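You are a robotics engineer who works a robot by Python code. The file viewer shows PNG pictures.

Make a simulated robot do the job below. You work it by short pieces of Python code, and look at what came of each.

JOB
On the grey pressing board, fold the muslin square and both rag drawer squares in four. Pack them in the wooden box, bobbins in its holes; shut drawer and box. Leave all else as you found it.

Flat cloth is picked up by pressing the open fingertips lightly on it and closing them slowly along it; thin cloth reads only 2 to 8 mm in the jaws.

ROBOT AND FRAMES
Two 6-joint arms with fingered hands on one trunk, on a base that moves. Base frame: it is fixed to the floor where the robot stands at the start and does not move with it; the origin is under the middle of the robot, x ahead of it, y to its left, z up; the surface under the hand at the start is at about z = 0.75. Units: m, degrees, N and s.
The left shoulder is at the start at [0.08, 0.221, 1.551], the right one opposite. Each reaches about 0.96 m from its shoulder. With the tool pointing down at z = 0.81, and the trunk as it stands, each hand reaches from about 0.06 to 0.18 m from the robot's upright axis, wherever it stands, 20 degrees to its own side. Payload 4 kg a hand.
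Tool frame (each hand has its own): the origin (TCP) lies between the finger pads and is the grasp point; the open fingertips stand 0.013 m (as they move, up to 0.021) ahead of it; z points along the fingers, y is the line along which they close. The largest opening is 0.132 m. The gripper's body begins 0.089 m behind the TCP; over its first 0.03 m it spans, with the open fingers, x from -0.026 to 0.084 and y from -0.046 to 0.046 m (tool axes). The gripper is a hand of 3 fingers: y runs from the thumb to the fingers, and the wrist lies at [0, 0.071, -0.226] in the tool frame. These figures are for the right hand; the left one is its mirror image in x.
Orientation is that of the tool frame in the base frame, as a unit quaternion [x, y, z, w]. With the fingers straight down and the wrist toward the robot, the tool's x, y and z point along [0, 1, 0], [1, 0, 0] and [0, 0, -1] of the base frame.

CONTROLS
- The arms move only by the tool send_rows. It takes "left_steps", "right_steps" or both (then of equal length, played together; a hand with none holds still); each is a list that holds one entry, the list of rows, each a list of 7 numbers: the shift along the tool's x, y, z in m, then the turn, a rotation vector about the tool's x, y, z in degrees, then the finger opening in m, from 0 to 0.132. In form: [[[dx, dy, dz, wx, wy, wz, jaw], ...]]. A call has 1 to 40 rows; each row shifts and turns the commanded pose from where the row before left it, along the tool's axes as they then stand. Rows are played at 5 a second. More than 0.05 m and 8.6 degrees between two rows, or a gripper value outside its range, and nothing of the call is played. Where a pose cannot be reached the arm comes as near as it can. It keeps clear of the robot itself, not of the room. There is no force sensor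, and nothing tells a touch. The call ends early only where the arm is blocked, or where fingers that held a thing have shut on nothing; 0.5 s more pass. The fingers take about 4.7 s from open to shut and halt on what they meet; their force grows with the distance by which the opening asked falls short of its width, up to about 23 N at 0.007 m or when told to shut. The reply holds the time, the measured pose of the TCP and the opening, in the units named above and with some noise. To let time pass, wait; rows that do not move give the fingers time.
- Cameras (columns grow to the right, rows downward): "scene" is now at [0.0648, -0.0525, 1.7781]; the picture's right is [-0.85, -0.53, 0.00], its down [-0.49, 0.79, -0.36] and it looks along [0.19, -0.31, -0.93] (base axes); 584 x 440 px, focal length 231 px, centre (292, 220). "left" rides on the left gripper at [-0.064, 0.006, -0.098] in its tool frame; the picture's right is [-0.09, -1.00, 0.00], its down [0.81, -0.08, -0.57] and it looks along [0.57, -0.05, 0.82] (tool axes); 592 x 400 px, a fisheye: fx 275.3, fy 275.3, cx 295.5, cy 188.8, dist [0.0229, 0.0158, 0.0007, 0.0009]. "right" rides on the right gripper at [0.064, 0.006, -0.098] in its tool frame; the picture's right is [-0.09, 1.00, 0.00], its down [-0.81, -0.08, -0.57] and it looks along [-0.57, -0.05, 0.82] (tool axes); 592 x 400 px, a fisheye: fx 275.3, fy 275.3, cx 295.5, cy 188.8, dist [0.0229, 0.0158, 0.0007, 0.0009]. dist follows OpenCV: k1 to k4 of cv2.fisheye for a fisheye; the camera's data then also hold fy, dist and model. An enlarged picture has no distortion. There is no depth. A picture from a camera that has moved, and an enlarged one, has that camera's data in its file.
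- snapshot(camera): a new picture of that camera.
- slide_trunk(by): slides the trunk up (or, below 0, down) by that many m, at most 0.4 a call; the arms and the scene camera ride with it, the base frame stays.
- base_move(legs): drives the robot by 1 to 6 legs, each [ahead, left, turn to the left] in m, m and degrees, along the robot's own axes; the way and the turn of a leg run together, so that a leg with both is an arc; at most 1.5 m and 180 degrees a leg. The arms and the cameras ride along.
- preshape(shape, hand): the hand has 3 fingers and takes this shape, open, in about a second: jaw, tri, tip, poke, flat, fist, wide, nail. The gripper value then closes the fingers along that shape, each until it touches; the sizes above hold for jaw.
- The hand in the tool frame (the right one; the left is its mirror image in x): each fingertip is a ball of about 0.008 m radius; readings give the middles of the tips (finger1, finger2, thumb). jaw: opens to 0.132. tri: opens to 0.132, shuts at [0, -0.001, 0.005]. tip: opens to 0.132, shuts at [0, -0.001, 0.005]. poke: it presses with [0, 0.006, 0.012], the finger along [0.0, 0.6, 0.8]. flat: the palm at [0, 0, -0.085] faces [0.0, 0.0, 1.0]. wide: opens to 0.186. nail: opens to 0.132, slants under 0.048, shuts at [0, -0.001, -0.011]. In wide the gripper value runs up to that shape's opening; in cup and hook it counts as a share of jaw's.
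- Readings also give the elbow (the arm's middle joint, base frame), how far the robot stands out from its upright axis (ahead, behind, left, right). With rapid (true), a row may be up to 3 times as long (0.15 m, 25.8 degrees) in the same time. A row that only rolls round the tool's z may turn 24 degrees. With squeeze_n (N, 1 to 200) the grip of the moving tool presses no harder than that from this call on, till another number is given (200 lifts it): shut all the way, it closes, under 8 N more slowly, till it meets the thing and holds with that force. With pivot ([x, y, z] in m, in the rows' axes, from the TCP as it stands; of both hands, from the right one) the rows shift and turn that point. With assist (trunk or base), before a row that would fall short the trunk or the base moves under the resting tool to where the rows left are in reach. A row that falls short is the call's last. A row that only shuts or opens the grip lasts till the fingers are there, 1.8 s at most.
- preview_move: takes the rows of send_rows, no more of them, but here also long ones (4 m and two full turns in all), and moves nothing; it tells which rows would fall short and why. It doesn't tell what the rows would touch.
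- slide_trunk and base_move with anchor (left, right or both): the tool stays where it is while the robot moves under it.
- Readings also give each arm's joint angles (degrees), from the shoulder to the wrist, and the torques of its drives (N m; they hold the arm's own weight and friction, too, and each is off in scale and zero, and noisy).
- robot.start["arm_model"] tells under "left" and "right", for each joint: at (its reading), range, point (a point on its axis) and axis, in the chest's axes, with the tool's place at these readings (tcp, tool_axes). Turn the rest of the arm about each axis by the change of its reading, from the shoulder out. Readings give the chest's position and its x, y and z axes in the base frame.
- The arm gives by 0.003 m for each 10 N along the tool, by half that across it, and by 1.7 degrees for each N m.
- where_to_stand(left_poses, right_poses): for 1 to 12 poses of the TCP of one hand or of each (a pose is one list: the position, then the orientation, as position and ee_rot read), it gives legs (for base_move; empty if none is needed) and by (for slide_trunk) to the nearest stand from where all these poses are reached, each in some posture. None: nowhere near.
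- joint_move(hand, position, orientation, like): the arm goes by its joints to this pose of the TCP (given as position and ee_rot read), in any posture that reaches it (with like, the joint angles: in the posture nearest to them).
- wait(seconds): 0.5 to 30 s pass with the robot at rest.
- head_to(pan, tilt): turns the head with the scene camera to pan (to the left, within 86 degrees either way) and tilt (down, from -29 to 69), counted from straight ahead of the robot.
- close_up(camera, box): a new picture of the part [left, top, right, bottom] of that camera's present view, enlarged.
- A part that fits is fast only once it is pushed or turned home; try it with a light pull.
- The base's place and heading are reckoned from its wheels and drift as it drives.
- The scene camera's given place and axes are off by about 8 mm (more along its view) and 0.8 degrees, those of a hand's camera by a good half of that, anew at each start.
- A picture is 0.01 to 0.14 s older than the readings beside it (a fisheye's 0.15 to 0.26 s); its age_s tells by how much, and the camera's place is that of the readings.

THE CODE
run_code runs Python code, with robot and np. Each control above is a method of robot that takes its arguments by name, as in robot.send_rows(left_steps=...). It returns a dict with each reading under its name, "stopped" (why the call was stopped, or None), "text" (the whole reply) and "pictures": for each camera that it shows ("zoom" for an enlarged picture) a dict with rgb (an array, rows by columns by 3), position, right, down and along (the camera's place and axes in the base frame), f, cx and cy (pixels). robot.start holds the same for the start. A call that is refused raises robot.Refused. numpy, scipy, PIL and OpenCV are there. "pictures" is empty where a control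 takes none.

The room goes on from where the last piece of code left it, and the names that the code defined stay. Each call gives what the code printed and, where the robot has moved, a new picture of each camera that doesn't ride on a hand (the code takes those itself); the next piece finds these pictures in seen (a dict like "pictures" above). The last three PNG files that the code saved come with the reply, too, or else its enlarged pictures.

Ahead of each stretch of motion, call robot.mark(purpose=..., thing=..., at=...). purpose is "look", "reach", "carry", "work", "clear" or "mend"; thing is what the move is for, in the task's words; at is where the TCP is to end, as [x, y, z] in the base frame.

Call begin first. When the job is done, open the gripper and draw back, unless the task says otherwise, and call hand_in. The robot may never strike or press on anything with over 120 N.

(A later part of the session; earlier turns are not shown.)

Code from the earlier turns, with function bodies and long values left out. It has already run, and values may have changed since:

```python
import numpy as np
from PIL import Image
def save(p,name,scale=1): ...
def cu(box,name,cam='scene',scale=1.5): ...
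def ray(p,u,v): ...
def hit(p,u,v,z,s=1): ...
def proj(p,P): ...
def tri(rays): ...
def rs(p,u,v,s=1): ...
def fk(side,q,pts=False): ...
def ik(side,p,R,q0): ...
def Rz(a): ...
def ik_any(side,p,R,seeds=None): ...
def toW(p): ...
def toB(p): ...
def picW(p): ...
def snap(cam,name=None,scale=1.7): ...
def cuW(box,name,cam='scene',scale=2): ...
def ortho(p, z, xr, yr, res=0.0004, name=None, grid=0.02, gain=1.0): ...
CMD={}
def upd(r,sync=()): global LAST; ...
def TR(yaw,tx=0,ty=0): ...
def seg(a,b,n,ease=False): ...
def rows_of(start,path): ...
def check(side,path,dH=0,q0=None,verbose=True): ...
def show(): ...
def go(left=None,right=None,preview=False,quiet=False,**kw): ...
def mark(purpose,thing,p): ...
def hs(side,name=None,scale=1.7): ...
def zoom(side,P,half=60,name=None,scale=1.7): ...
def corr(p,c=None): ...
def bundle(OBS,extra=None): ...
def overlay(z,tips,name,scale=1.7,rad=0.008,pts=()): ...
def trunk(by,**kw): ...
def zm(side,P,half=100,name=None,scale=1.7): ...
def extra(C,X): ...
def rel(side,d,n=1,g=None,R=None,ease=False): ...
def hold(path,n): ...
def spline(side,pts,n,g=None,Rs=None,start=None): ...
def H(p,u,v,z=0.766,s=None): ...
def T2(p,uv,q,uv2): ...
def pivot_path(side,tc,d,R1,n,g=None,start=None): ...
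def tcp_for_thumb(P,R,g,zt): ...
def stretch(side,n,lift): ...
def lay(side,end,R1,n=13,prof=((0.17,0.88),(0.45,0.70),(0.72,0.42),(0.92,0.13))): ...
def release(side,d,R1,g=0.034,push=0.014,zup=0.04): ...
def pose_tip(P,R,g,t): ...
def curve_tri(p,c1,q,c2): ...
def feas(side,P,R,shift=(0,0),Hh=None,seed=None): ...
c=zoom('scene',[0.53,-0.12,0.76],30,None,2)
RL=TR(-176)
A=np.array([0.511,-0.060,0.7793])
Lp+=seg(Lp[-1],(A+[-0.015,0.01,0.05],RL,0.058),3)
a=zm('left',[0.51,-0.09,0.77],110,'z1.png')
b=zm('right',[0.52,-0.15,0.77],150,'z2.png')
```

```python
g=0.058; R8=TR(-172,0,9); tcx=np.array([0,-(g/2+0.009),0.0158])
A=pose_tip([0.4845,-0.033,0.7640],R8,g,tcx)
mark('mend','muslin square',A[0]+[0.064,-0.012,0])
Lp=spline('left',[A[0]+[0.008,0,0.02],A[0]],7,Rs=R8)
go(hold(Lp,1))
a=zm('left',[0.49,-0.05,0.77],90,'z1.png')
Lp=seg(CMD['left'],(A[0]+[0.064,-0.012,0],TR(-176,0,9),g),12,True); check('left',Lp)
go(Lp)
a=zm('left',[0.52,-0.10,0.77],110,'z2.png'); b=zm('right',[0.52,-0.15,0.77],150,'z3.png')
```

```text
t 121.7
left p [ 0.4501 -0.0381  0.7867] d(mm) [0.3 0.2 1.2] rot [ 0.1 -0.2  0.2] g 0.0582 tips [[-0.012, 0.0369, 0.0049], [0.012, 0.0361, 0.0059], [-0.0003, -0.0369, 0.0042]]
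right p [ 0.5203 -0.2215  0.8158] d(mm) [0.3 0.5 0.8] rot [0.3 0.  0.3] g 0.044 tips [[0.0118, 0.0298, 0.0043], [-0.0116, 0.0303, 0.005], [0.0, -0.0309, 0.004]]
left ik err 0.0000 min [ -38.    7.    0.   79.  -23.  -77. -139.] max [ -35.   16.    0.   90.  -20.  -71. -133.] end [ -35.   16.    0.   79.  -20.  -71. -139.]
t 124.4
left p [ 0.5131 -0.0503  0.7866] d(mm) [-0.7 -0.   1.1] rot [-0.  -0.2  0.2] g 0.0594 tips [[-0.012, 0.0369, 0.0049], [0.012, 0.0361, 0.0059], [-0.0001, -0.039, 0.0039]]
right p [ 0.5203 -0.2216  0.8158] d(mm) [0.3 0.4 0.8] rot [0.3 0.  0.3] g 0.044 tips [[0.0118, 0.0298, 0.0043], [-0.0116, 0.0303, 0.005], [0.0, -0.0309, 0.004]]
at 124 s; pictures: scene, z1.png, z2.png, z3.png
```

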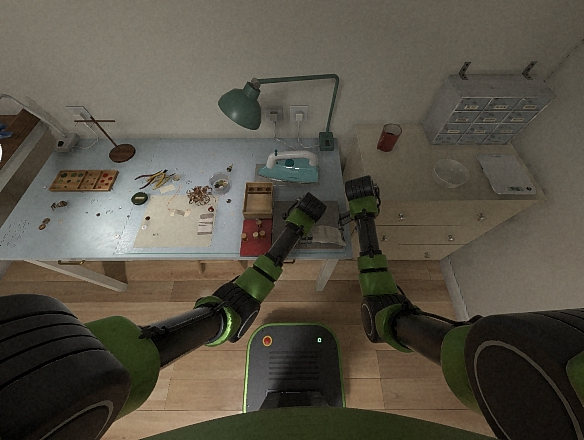

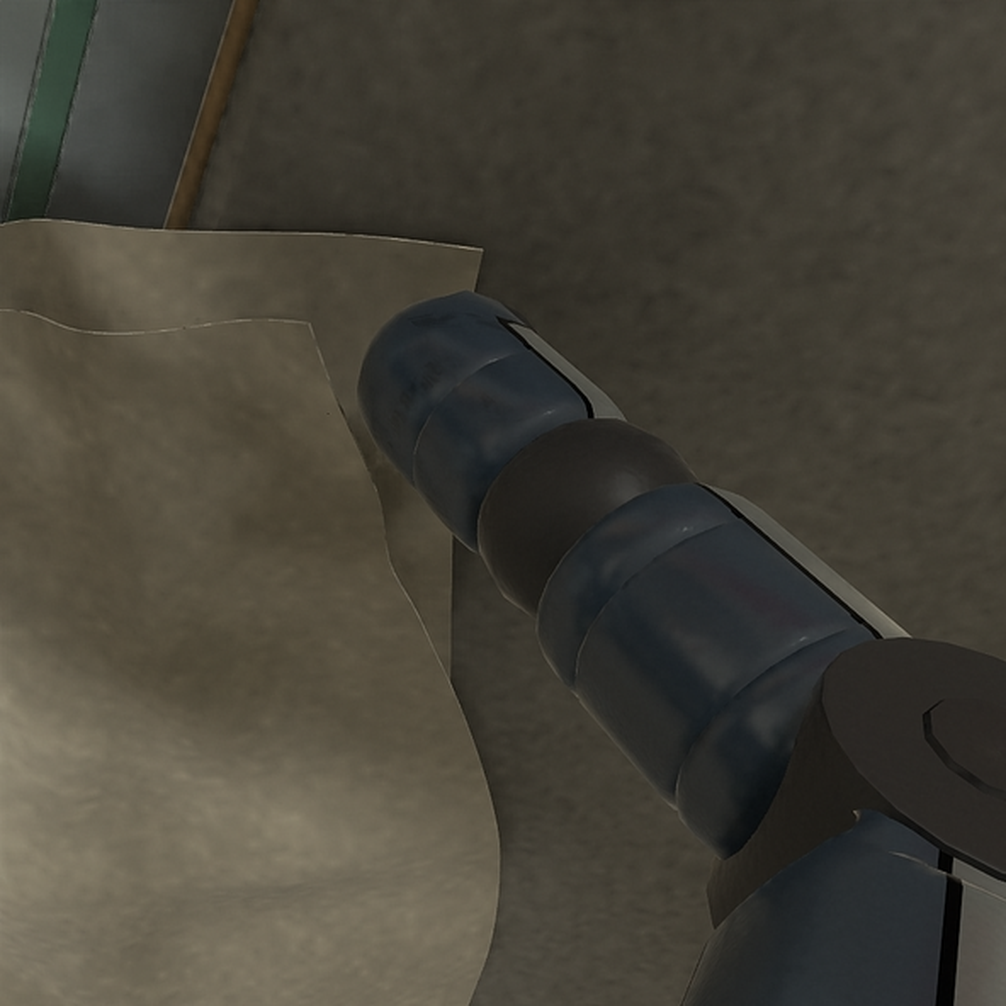

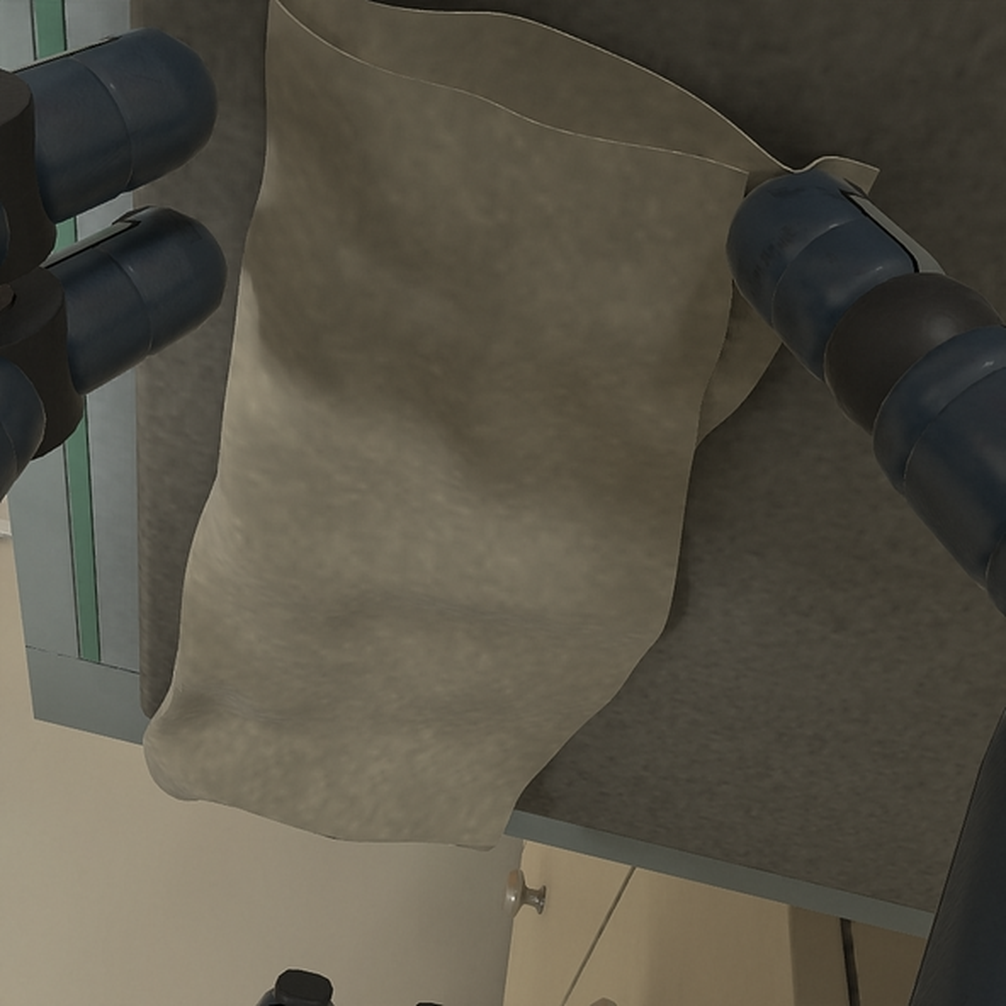

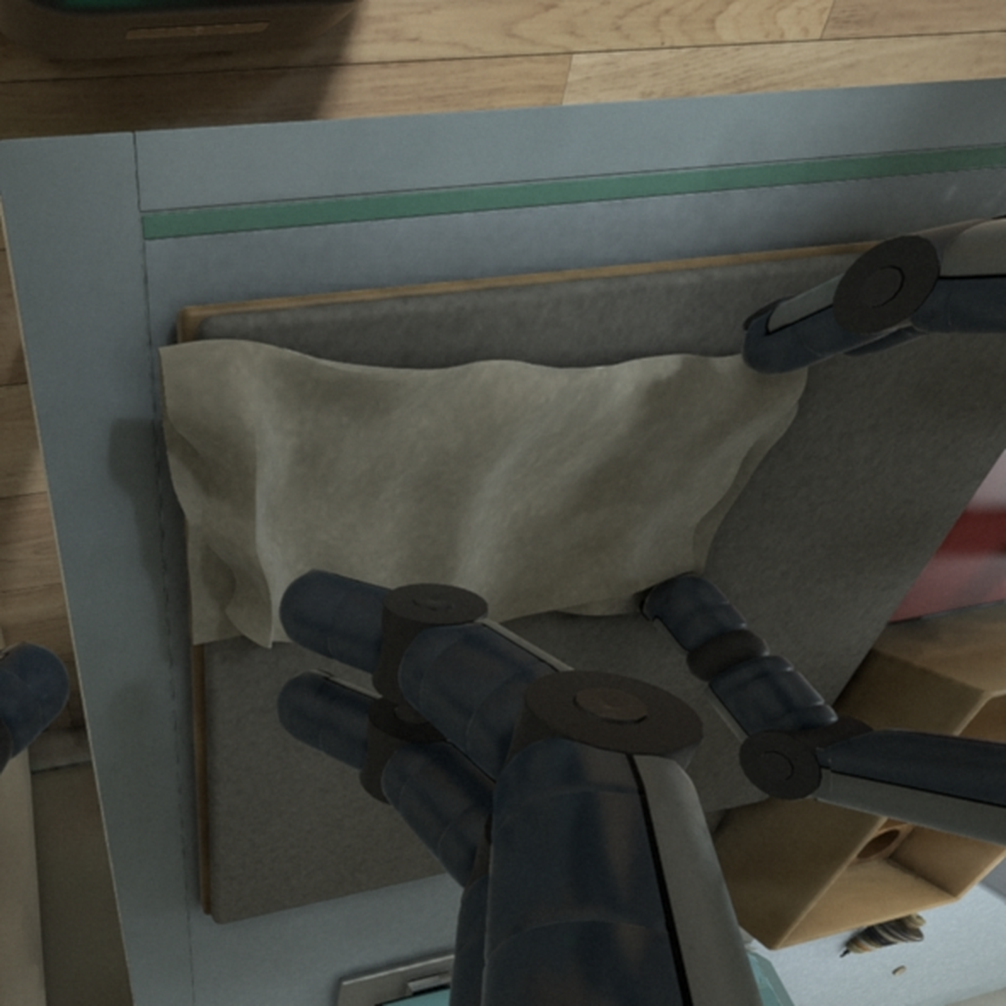

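```python
show()
```

```text
left p [ 0.5131 -0.0503  0.7866] d(mm) [-0.7 -0.   1.1] rot [-0.  -0.2  0.2] g 0.0594 tips [[-0.012, 0.0369, 0.0049], [0.012, 0.0361, 0.0059], [-0.0001, -0.039, 0.0039]]
right p [ 0.5203 -0.2216  0.8158] d(mm) [0.3 0.4 0.8] rot [0.3 0.  0.3] g 0.044 tips [[0.0118, 0.0298, 0.0043], [-0.0116, 0.0303, 0.005], [0.0, -0.0309, 0.004]]
at 124 s; pictures: none, as the robot has not moved
```

```python
a=zm('left',(0.51,-0.09,0.765),130,'a.png')
b=zm('right',(0.51,-0.17,0.765),130,'b.png')
s=zoom('scene',(0.56,-0.05,0.765),60,'s.png',2)
```

```text
at 124 s; pictures: a.png, b.png, s.png
```

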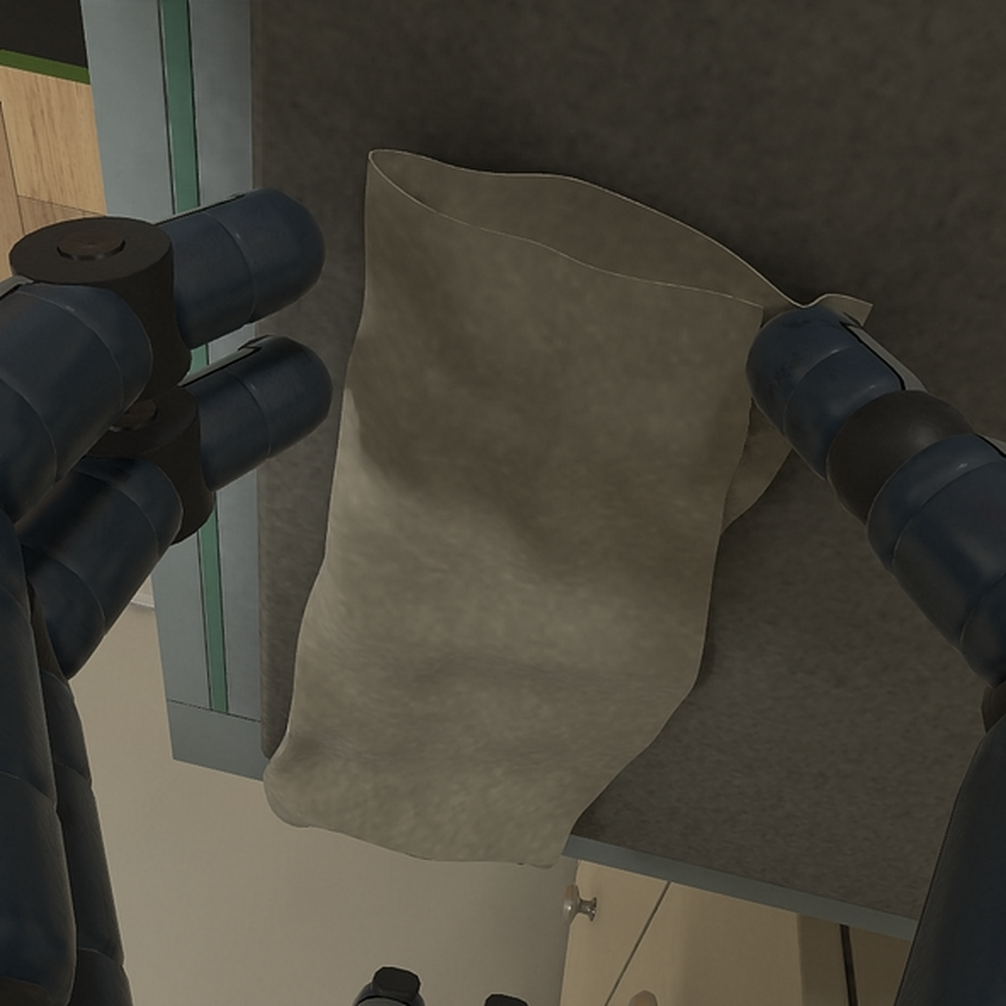

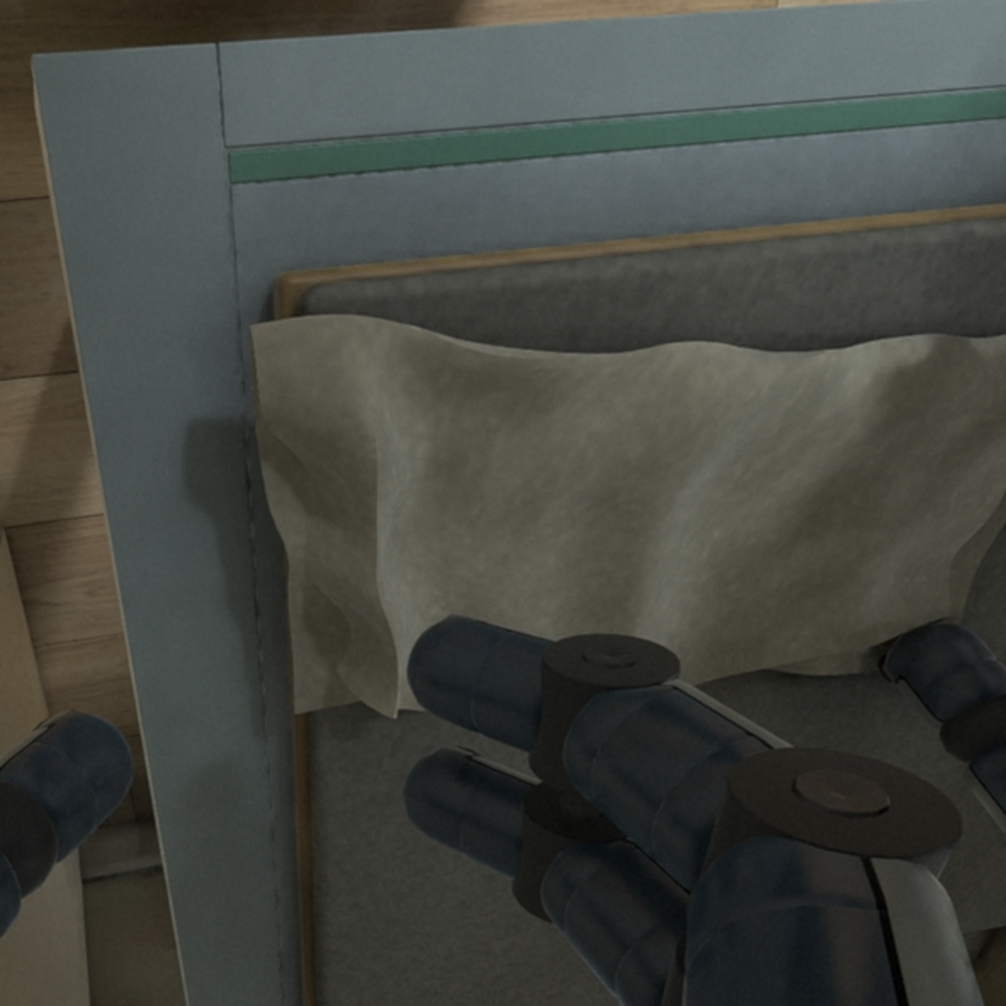

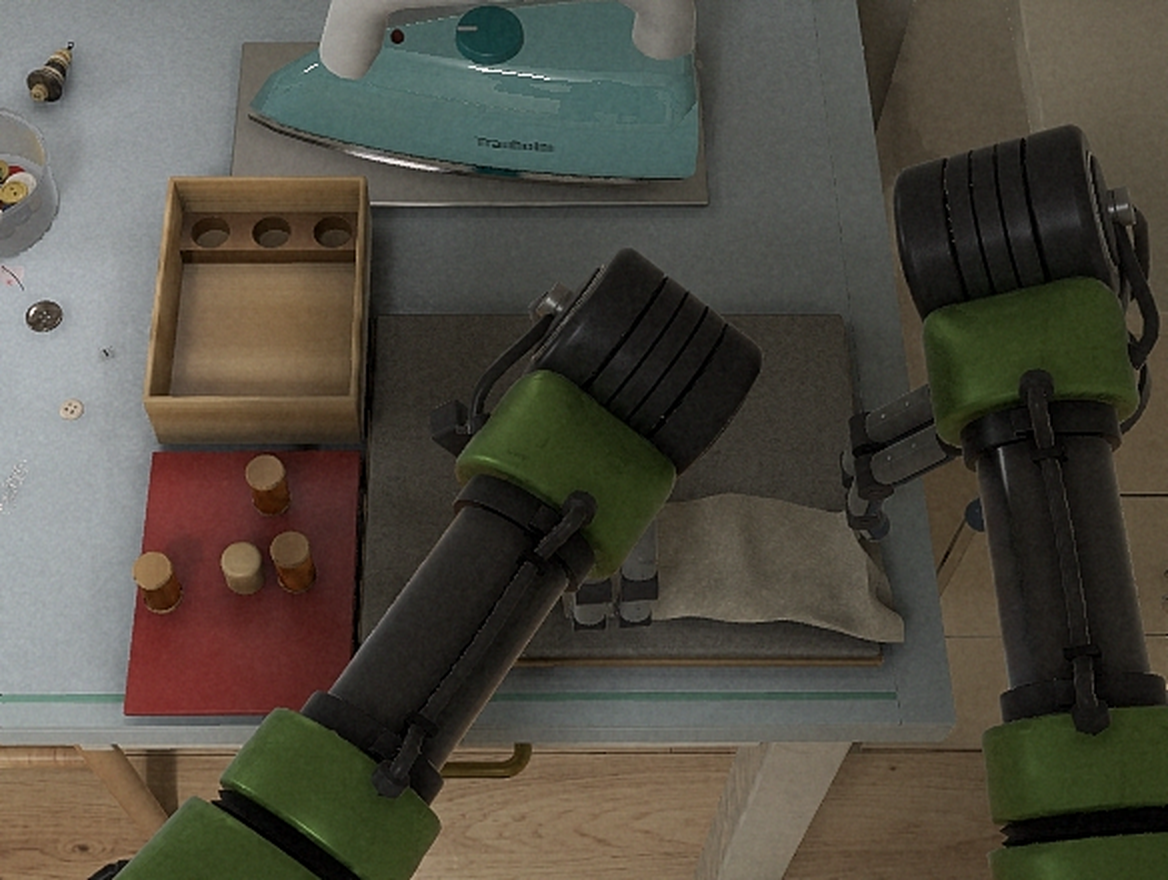

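```python
for n,uv,z in[('UL',(762,306),0.768),('LL',(872,304),0.768),('SL',(372,152),0.768),('SR',(268,800),0.768),('UR',(555,867),0.776)]:
    print(n,H(a,*uv,z))
for n,uv,z in[('UR',(397,717),0.776),('LR',(295,712),0.765),('SR',(251,326),0.767),('mid',(288,560),0.765),('boardedge',(300,900),0.760),('pad',(314,900),0.763)]:
    print(n,H(b,*uv,z))
o1=ortho(corr(a),0.766,(0.45,0.59),(-0.23,-0.01),0.00025,'o1.png',0.02,1.6)
o2=ortho(corr(b),0.766,(0.45,0.59),(-0.23,-0.01),0.00025,'o2.png',0.02,1.4)
```

```text
UL [ 0.5422 -0.043   0.768 ]
LL [ 0.5571 -0.0389  0.768 ]
SL [ 0.4826 -0.0327  0.768 ]
SR [ 0.4635 -0.2123  0.768 ]
UR [ 0.5381 -0.1953  0.776 ]
UR [ 0.5366 -0.1842  0.776 ]
LR [ 0.537  -0.2037  0.765 ]
SR [ 0.4628 -0.2081  0.767 ]
mid [ 0.5032 -0.2034  0.765 ]
boardedge [ 0.5968 -0.2039  0.76  ]
pad [ 0.5951 -0.2008  0.763 ]
at 124 s; pictures: o1.png, o2.png
```

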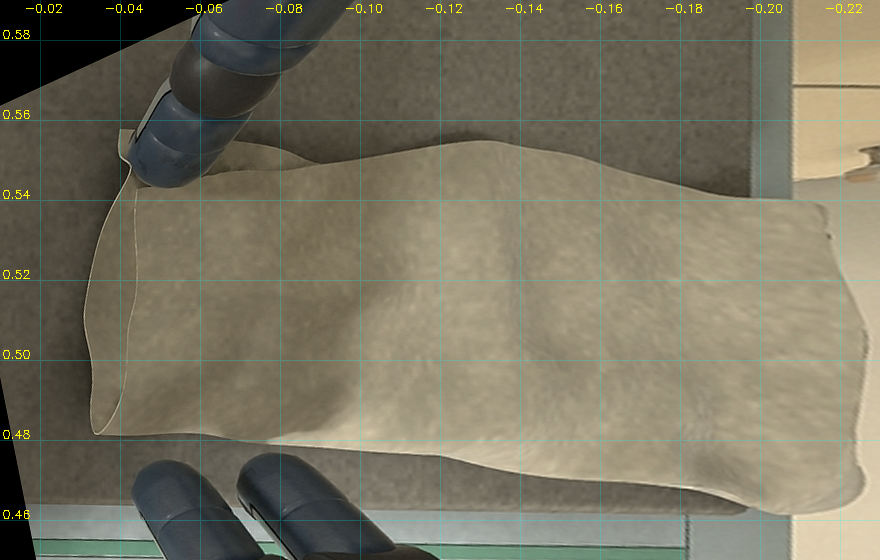

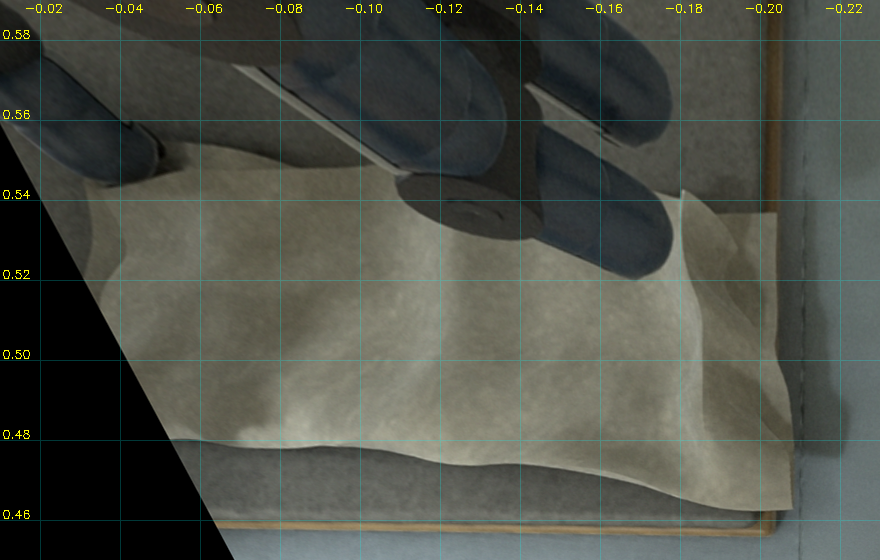

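```python
b2=zm('right',(0.505,-0.195,0.768),55,None)
im=np.asarray(b2['rgb']).astype(float); im=np.clip((im-40)*2.6,0,255).astype(np.uint8)
Image.fromarray(im).resize((int(im.shape[1]*1.7),int(im.shape[0]*1.7)),Image.BICUBIC).save('b2.png')
s2=zoom('scene',(0.505,-0.19,0.768),18,None)
im=np.asarray(s2['rgb']).astype(float); im=np.clip((im-30)*1.8,0,255).astype(np.uint8)
Image.fromarray(im).resize((int(im.shape[1]*2),int(im.shape[0]*2)),Image.BICUBIC).save('s2.png')
print(corr(b2)['position'],corr(a)['position'])
```

```text
[ 0.454  -0.2409  0.9154] [0.5193 0.0163 0.8857]
at 124 s; pictures: b2.png, s2.png
```

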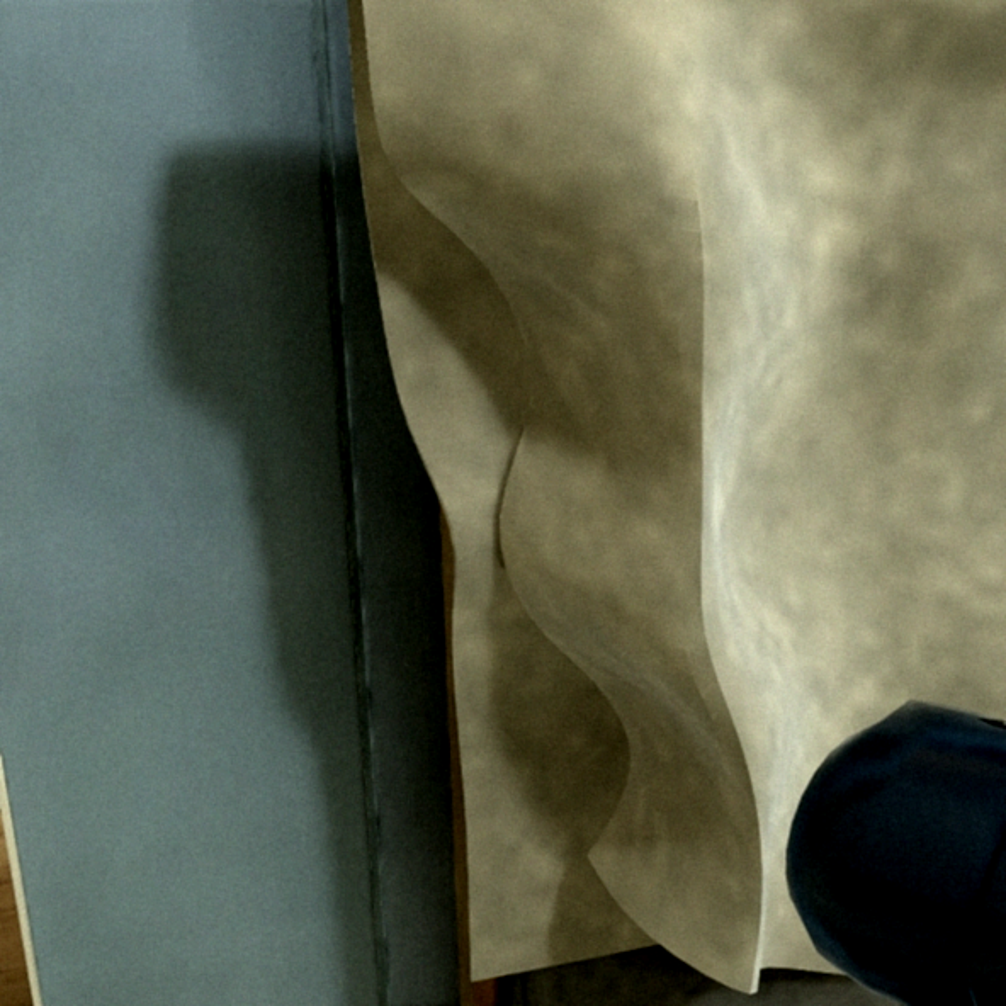

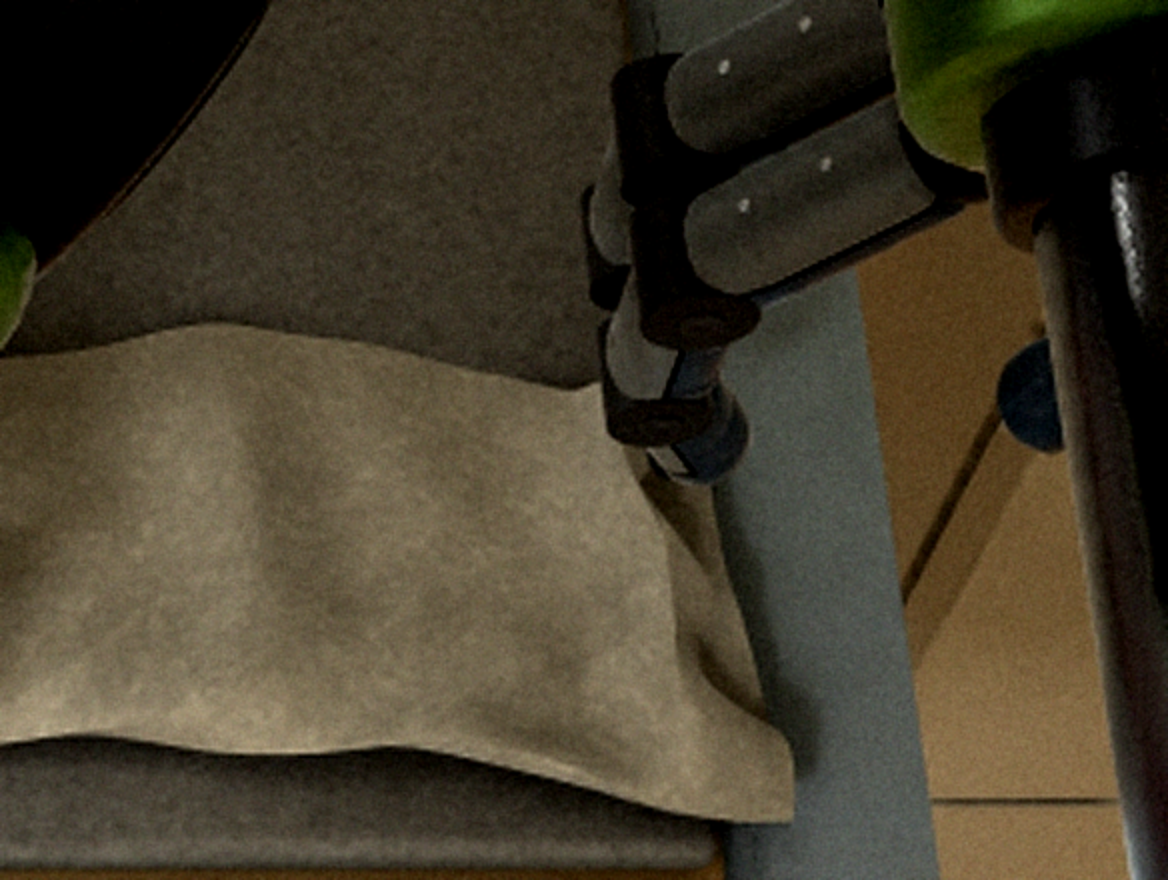

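```python
def tF(g): return np.array([0,g/2+0.008,0.005])
def tT(g): return np.array([0,-g/2-0.009,0.004])
Rr=TR(90,10); g=0.045
p1=pose_tip((0.4865,-0.165,0.788),Rr,g,tF(g)); p2=pose_tip((0.4865,-0.165,0.7742),Rr,g,tF(g))
p3=pose_tip((0.4870,-0.182,0.7742),Rr,g+0.003,tF(g+0.003)); p4=pose_tip((0.4870,-0.181,0.790),Rr,g+0.003,tF(g+0.003))
R_=seg(CMD['right'],p1,4)+seg(p1,p2,3,True)+[p2]+seg(p2,p3,4,True)+[p3]+seg(p3,p4,2)
L_=spline('left',[(0.513,-0.048,0.803),(0.51,-0.01,0.835),(0.505,0.05,0.845)],9,Rs=TR(-176,0,0))
print(check('right',R_),check('left',L_))
mark('work','muslin square',p3[0])
go(L_,R_)
a=zm('left',(0.51,-0.13,0.765),100,'a.png')
b=zm('right',(0.51,-0.17,0.765),130,'b.png')
```

```text
right ik err 0.0000 min [  -8.    4.    0.   92.  -30. -102.  -92.] max [ -4.   8.   0.  95. -29. -98. -86.] end [  -6.    4.    0.   95.  -30. -101.  -89.]
left ik err 0.0000 min [ -35.    2.    0.   82.  -21.  -75. -150.] max [ -26.   15.    0.  105.  -20.  -72. -140.] end [ -26.    2.    0.  105.  -20.  -72. -150.]
(np.float64(2.4853569797249423e-08), array([[  -4.3504,    7.592 ,    0.    ,   93.6445,  -29.0687, -101.9407,  -91.5774],
       [  -5.5976,    6.3444,    0.    ,   94.0149,  -29.4988, -101.7674,  -90.152 ],
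       [  -6.8896,    5.1451,    0.    ,   94.296 ,  -29.9087, -101.6056,  -88.6619],
       [  -8.2274,    3.9966,    0.    ,   94.4877,  -30.2959, -101.4591,  -87.1071],
       [  -8.2276,    3.9771,    0.    ,   93.8402,  -30.2295, -100.8832,  -86.7643],
       [  -8.228 ,    3.9618,    0.    ,   92.9008,  -30.1409, -100.0581,  -86.2758],
       [  -8.2283,    3.9598,    0.    ,   92.233 ,  -30.083 ,  -99.4788,  -85.9346],
       [  -8.2283,    3.9598,    0.    ,   92.233 ,  -30.083 ,  -99.4788,  -85.9346],
       [  -7.7164,    3.8963,    0.    ,   92.2994,  -30.1006,  -99.2262,  -86.3823],
       [  -6.9353,    3.8093,    0.    ,   92.3889,  -30.1233,  -98.8388,  -87.0638],
       [  -6.1522,    3.734 ,    0.    ,   92.4645,  -30.1412,  -98.4482,  -87.745 ],
       [  -5.6368,    3.691 ,    0.    ,   92.5066,  -30.1503,  -98.19  ,  -88.1922],
       [  -5.6368,    3.691 ,    0.    ,   92.5066,  -30.1503,  -98.19  ,  -88.1922],
       [  -5.7065,    3.7094,    0.    ,   93.8003,  -30.2512,  -99.3589,  -88.7996],
       [  -5.7762,    3.7555,    0.    ,   95.0619,  -30.3663, -100.5227,  -89.4092]])) (np.float64(5.912311871377703e-10), array([[ -34.7237,   14.8529,    0.    ,   82.3402,  -20.744 ,  -72.5797, -139.5889],
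       [ -34.4913,   13.7806,    0.    ,   85.7881,  -21.0171,  -73.9184, -140.4722],
       [ -33.7959,   12.3714,    0.    ,   89.2764,  -21.1089,  -74.8029, -141.702 ],
       [ -32.775 ,   10.7601,    0.    ,   92.6136,  -21.0589,  -75.2316, -143.1112],
       [ -31.5806,    9.0738,    0.    ,   95.6295,  -20.9226,  -75.221 , -144.534 ],
       [ -30.3225,    7.3882,    0.    ,   98.2553,  -20.744 ,  -74.8179, -145.8695],
       [ -29.0051,    5.7081,    0.    ,  100.5608,  -20.5159,  -74.0954, -147.1433],
       [ -27.6205,    4.04  ,    0.    ,  102.6207,  -20.2247,  -73.128 , -148.395 ],
       [ -26.1605,    2.3959,    0.    ,  104.5046,  -19.8547,  -71.9912, -149.6661]]))
t 127.8
left p [0.5047 0.0504 0.844 ] d(mm) [-0.3  0.4 -1. ] rot [0.  0.  0.3] g 0.0582 tips [[-0.012, 0.0369, 0.0049], [0.012, 0.0361, 0.0059], [0.0003, -0.0378, 0.0048]]
right p [ 0.4866 -0.2123  0.7894] d(mm) [-0.4  1.1  0. ] rot [ 0.3  0.2 -0.1] g 0.0476 tips [[0.0117, 0.0314, 0.0051], [-0.0121, 0.0324, 0.0056], [-0.0004, -0.0326, 0.0042]]
at 128 s; pictures: scene, a.png, b.png
```

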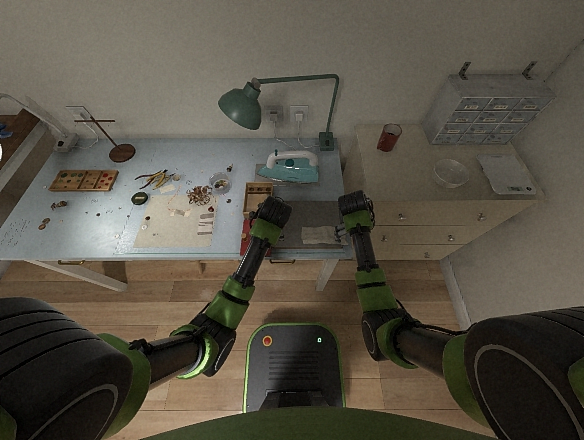

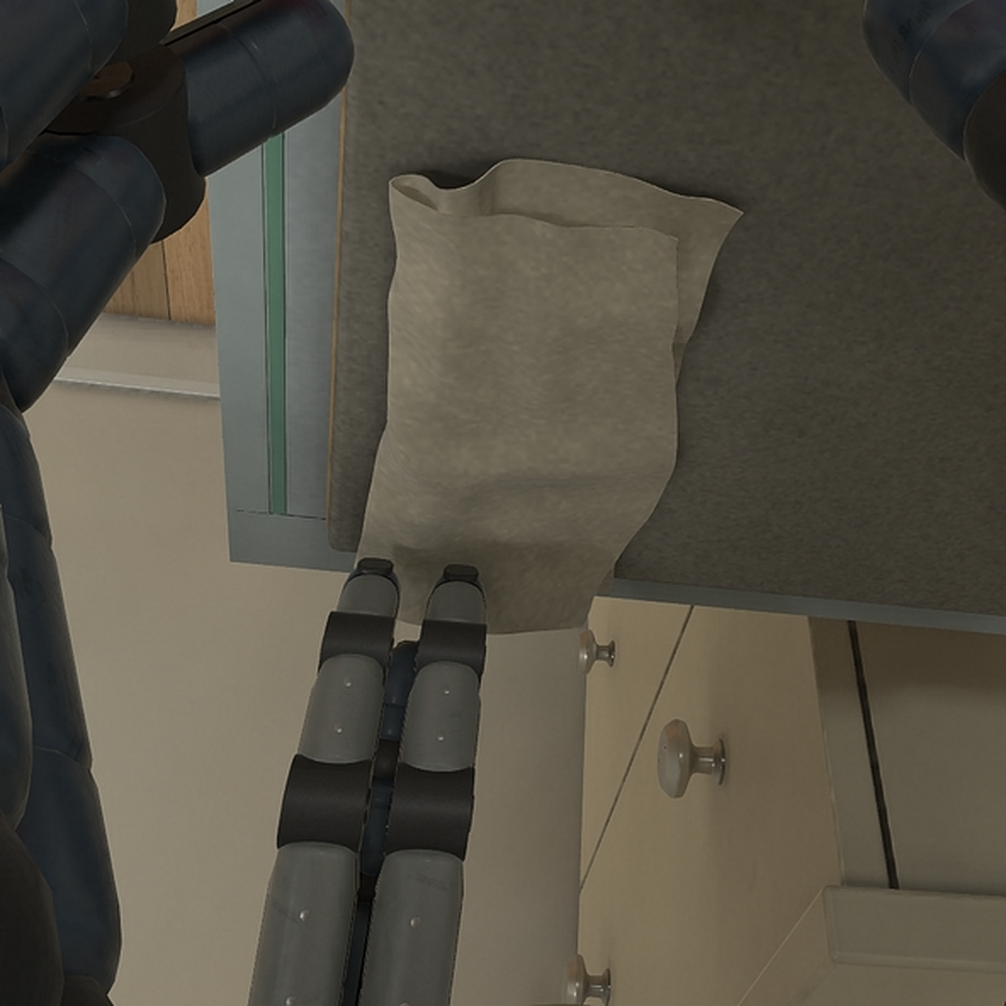

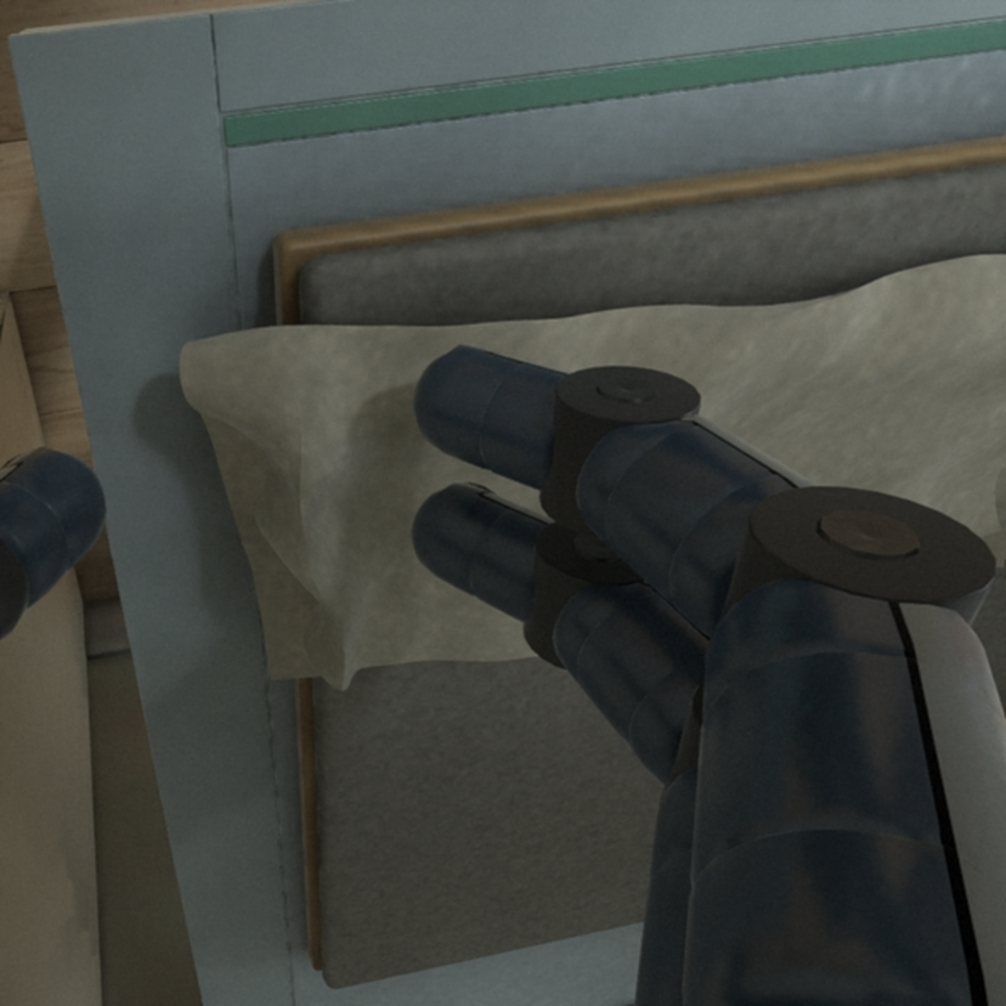

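```python
def enh(p,name,off=40,gain=2.4,sc=None):
    if sc is None: sc=2 if p['cam']=='scene' else 1.7
    im=np.asarray(p['rgb']).astype(float); im=np.clip((im-off)*gain,0,255).astype(np.uint8)
    Image.fromarray(im).resize((int(im.shape[1]*sc),int(im.shape[0]*sc)),Image.BICUBIC).save(name)
b2=zm('right',(0.50,-0.205,0.768),75,None); enh(b2,'b2.png')
o2=ortho(corr(b),0.765,(0.45,0.59),(-0.25,-0.09),0.0002,'o2.png',0.01,1.6)
o1=ortho(corr(a),0.766,(0.45,0.59),(-0.23,-0.01),0.00025,'o1.png',0.02,1.6)
print(corr(b2)['position'])
```

```text
[ 0.4206 -0.2277  0.89  ]
at 128 s; pictures: b2.png, o2.png, o1.png
```

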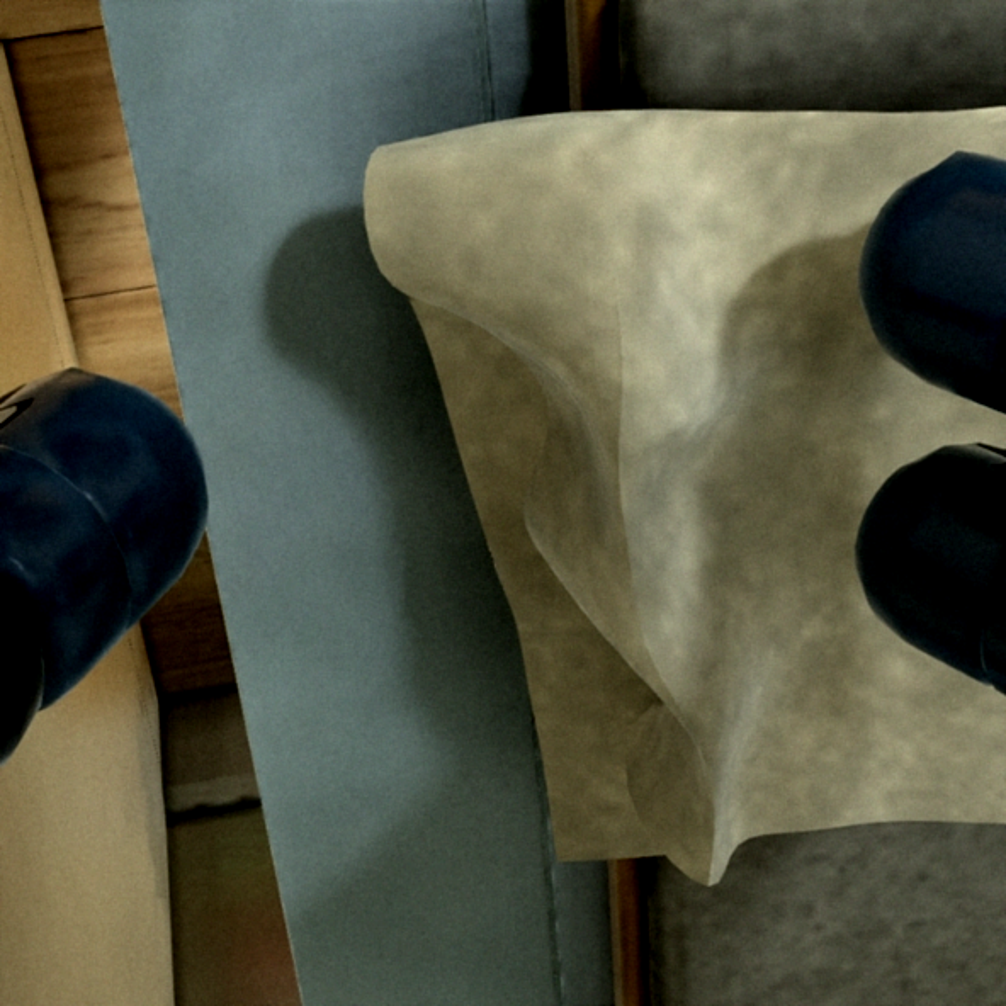

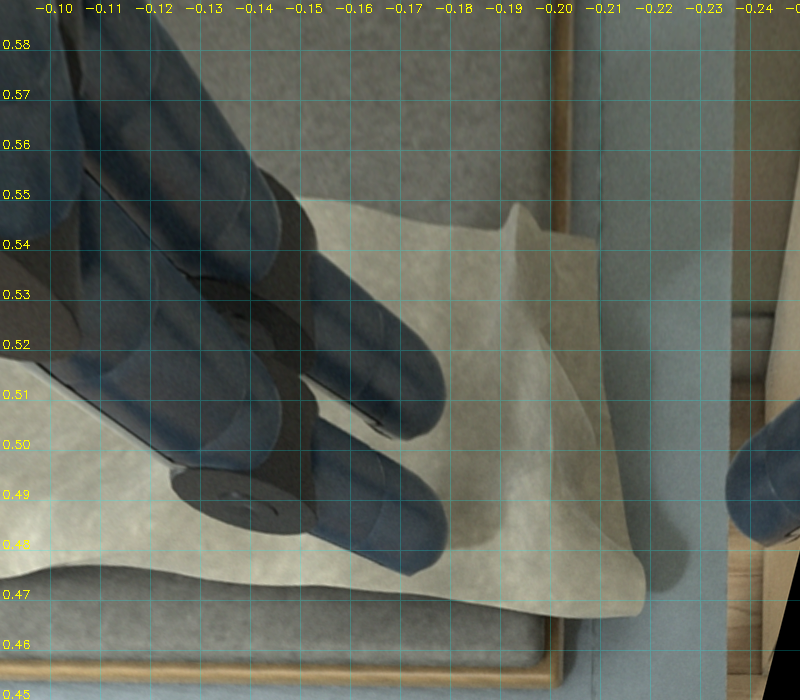

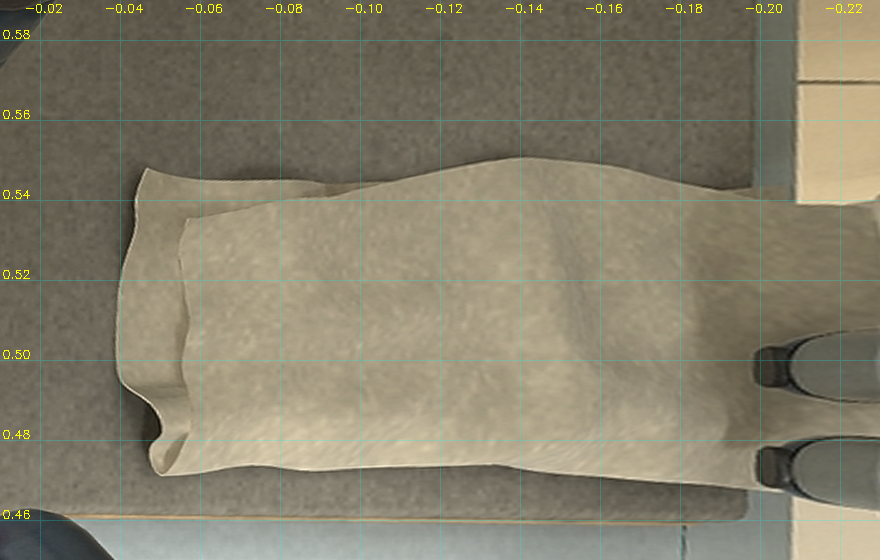

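```python
def pose2(F,T,yaw=90,ty=0):
    # right hand: fingers mid at F, thumb at T (both W, same x)
    F=np.array(F,float); T=np.array(T,float); d=F-T; L=np.hypot(d[1],d[2]); g=max(0,np.sqrt(max(L*L-1e-6,0))-0.017)
    tx=np.degrees(np.arctan2(d[2],d[1])+np.arctan2(0.001,L))
    R=TR(yaw,tx,ty); return pose_tip(F,R,g,tF(g)),tx
X=0.503
keys=[((-0.185,0.784),(-0.231,0.772)),((-0.186,0.7775),(-0.228,0.7645)),((-0.186,0.7745),(-0.226,0.7617)),((-0.186,0.7743),(-0.2215,0.7612)),((-0.186,0.7743),(-0.2175,0.7614)),
      ((-0.186,0.7743),(-0.2145,0.7648)),((-0.186,0.7743),(-0.2115,0.7685)),((-0.186,0.7742),(-0.2085,0.7720)),((-0.186,0.7742),(-0.2030,0.7745))]
P=[]
for F,T in keys:
    p,tx=pose2((X,)+F,(X,)+T); P.append(p); print(np.round(p[0],4),round(tx,1),round(p[2],4), np.round(p[0]+p[1]@tT(p[2]),4))
R_=seg(CMD['right'],P[0],4)+P[1:]+[P[-1]]
_=check('right',R_)
```

```text
[ 0.503  -0.2087  0.7825] 15.8 0.0305 [ 0.503 -0.231  0.772]
[ 0.503  -0.208   0.7754] 18.5 0.027 [ 0.503  -0.228   0.7645]
[ 0.503  -0.207   0.7725] 19.1 0.025 [ 0.503  -0.226   0.7617]
[ 0.503  -0.205   0.7721] 21.8 0.0208 [ 0.503  -0.2215  0.7612]
[ 0.503  -0.2031  0.7722] 24.0 0.017 [ 0.503  -0.2175  0.7614]
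[ 0.503  -0.2013  0.7739] 20.3 0.013 [ 0.503  -0.2145  0.7648]
[ 0.503  -0.1994  0.7759] 15.0 0.0091 [ 0.503  -0.2115  0.7685]
[ 0.503  -0.1974  0.7776] 8.1 0.0056 [ 0.503  -0.2085  0.772 ]
[ 0.503  -0.1942  0.7789] 2.4 0 [ 0.503  -0.203   0.7745]
right ik err 0.0000 min [ -12.    4.    0.   88.  -37. -102.  -92.] max [  1.   7.   0.  94. -16. -95. -84.] end [ -12.    7.    0.   88.  -37. -102.  -84.]
at 128 s; pictures: none, as the robot has not moved
```

```python
mark('reach','muslin square',P[-1][0])
go(None,R_)
a=zm('left',(0.51,-0.17,0.77),60,'a.png')
b=zm('right',(0.50,-0.195,0.772),90,None); enh(b,'b.png',25,2.0)
```

```text
t 130.8
left p [0.5047 0.0504 0.8439] d(mm) [-0.3  0.4 -1.1] rot [0.  0.  0.3] g 0.0582 tips [[-0.012, 0.0369, 0.0049], [0.012, 0.0361, 0.0059], [0.0003, -0.0378, 0.0048]]
right p [ 0.5035 -0.1935  0.7799] d(mm) [0.5 0.7 1. ] rot [ 0.1 -0.1 -0.1] g 0.0087 tips [[0.0116, 0.0068, 0.0032], [-0.0123, 0.0071, 0.0032], [-0.0001, -0.0043, -0.0003]]
at 131 s; pictures: scene, a.png, b.png
```

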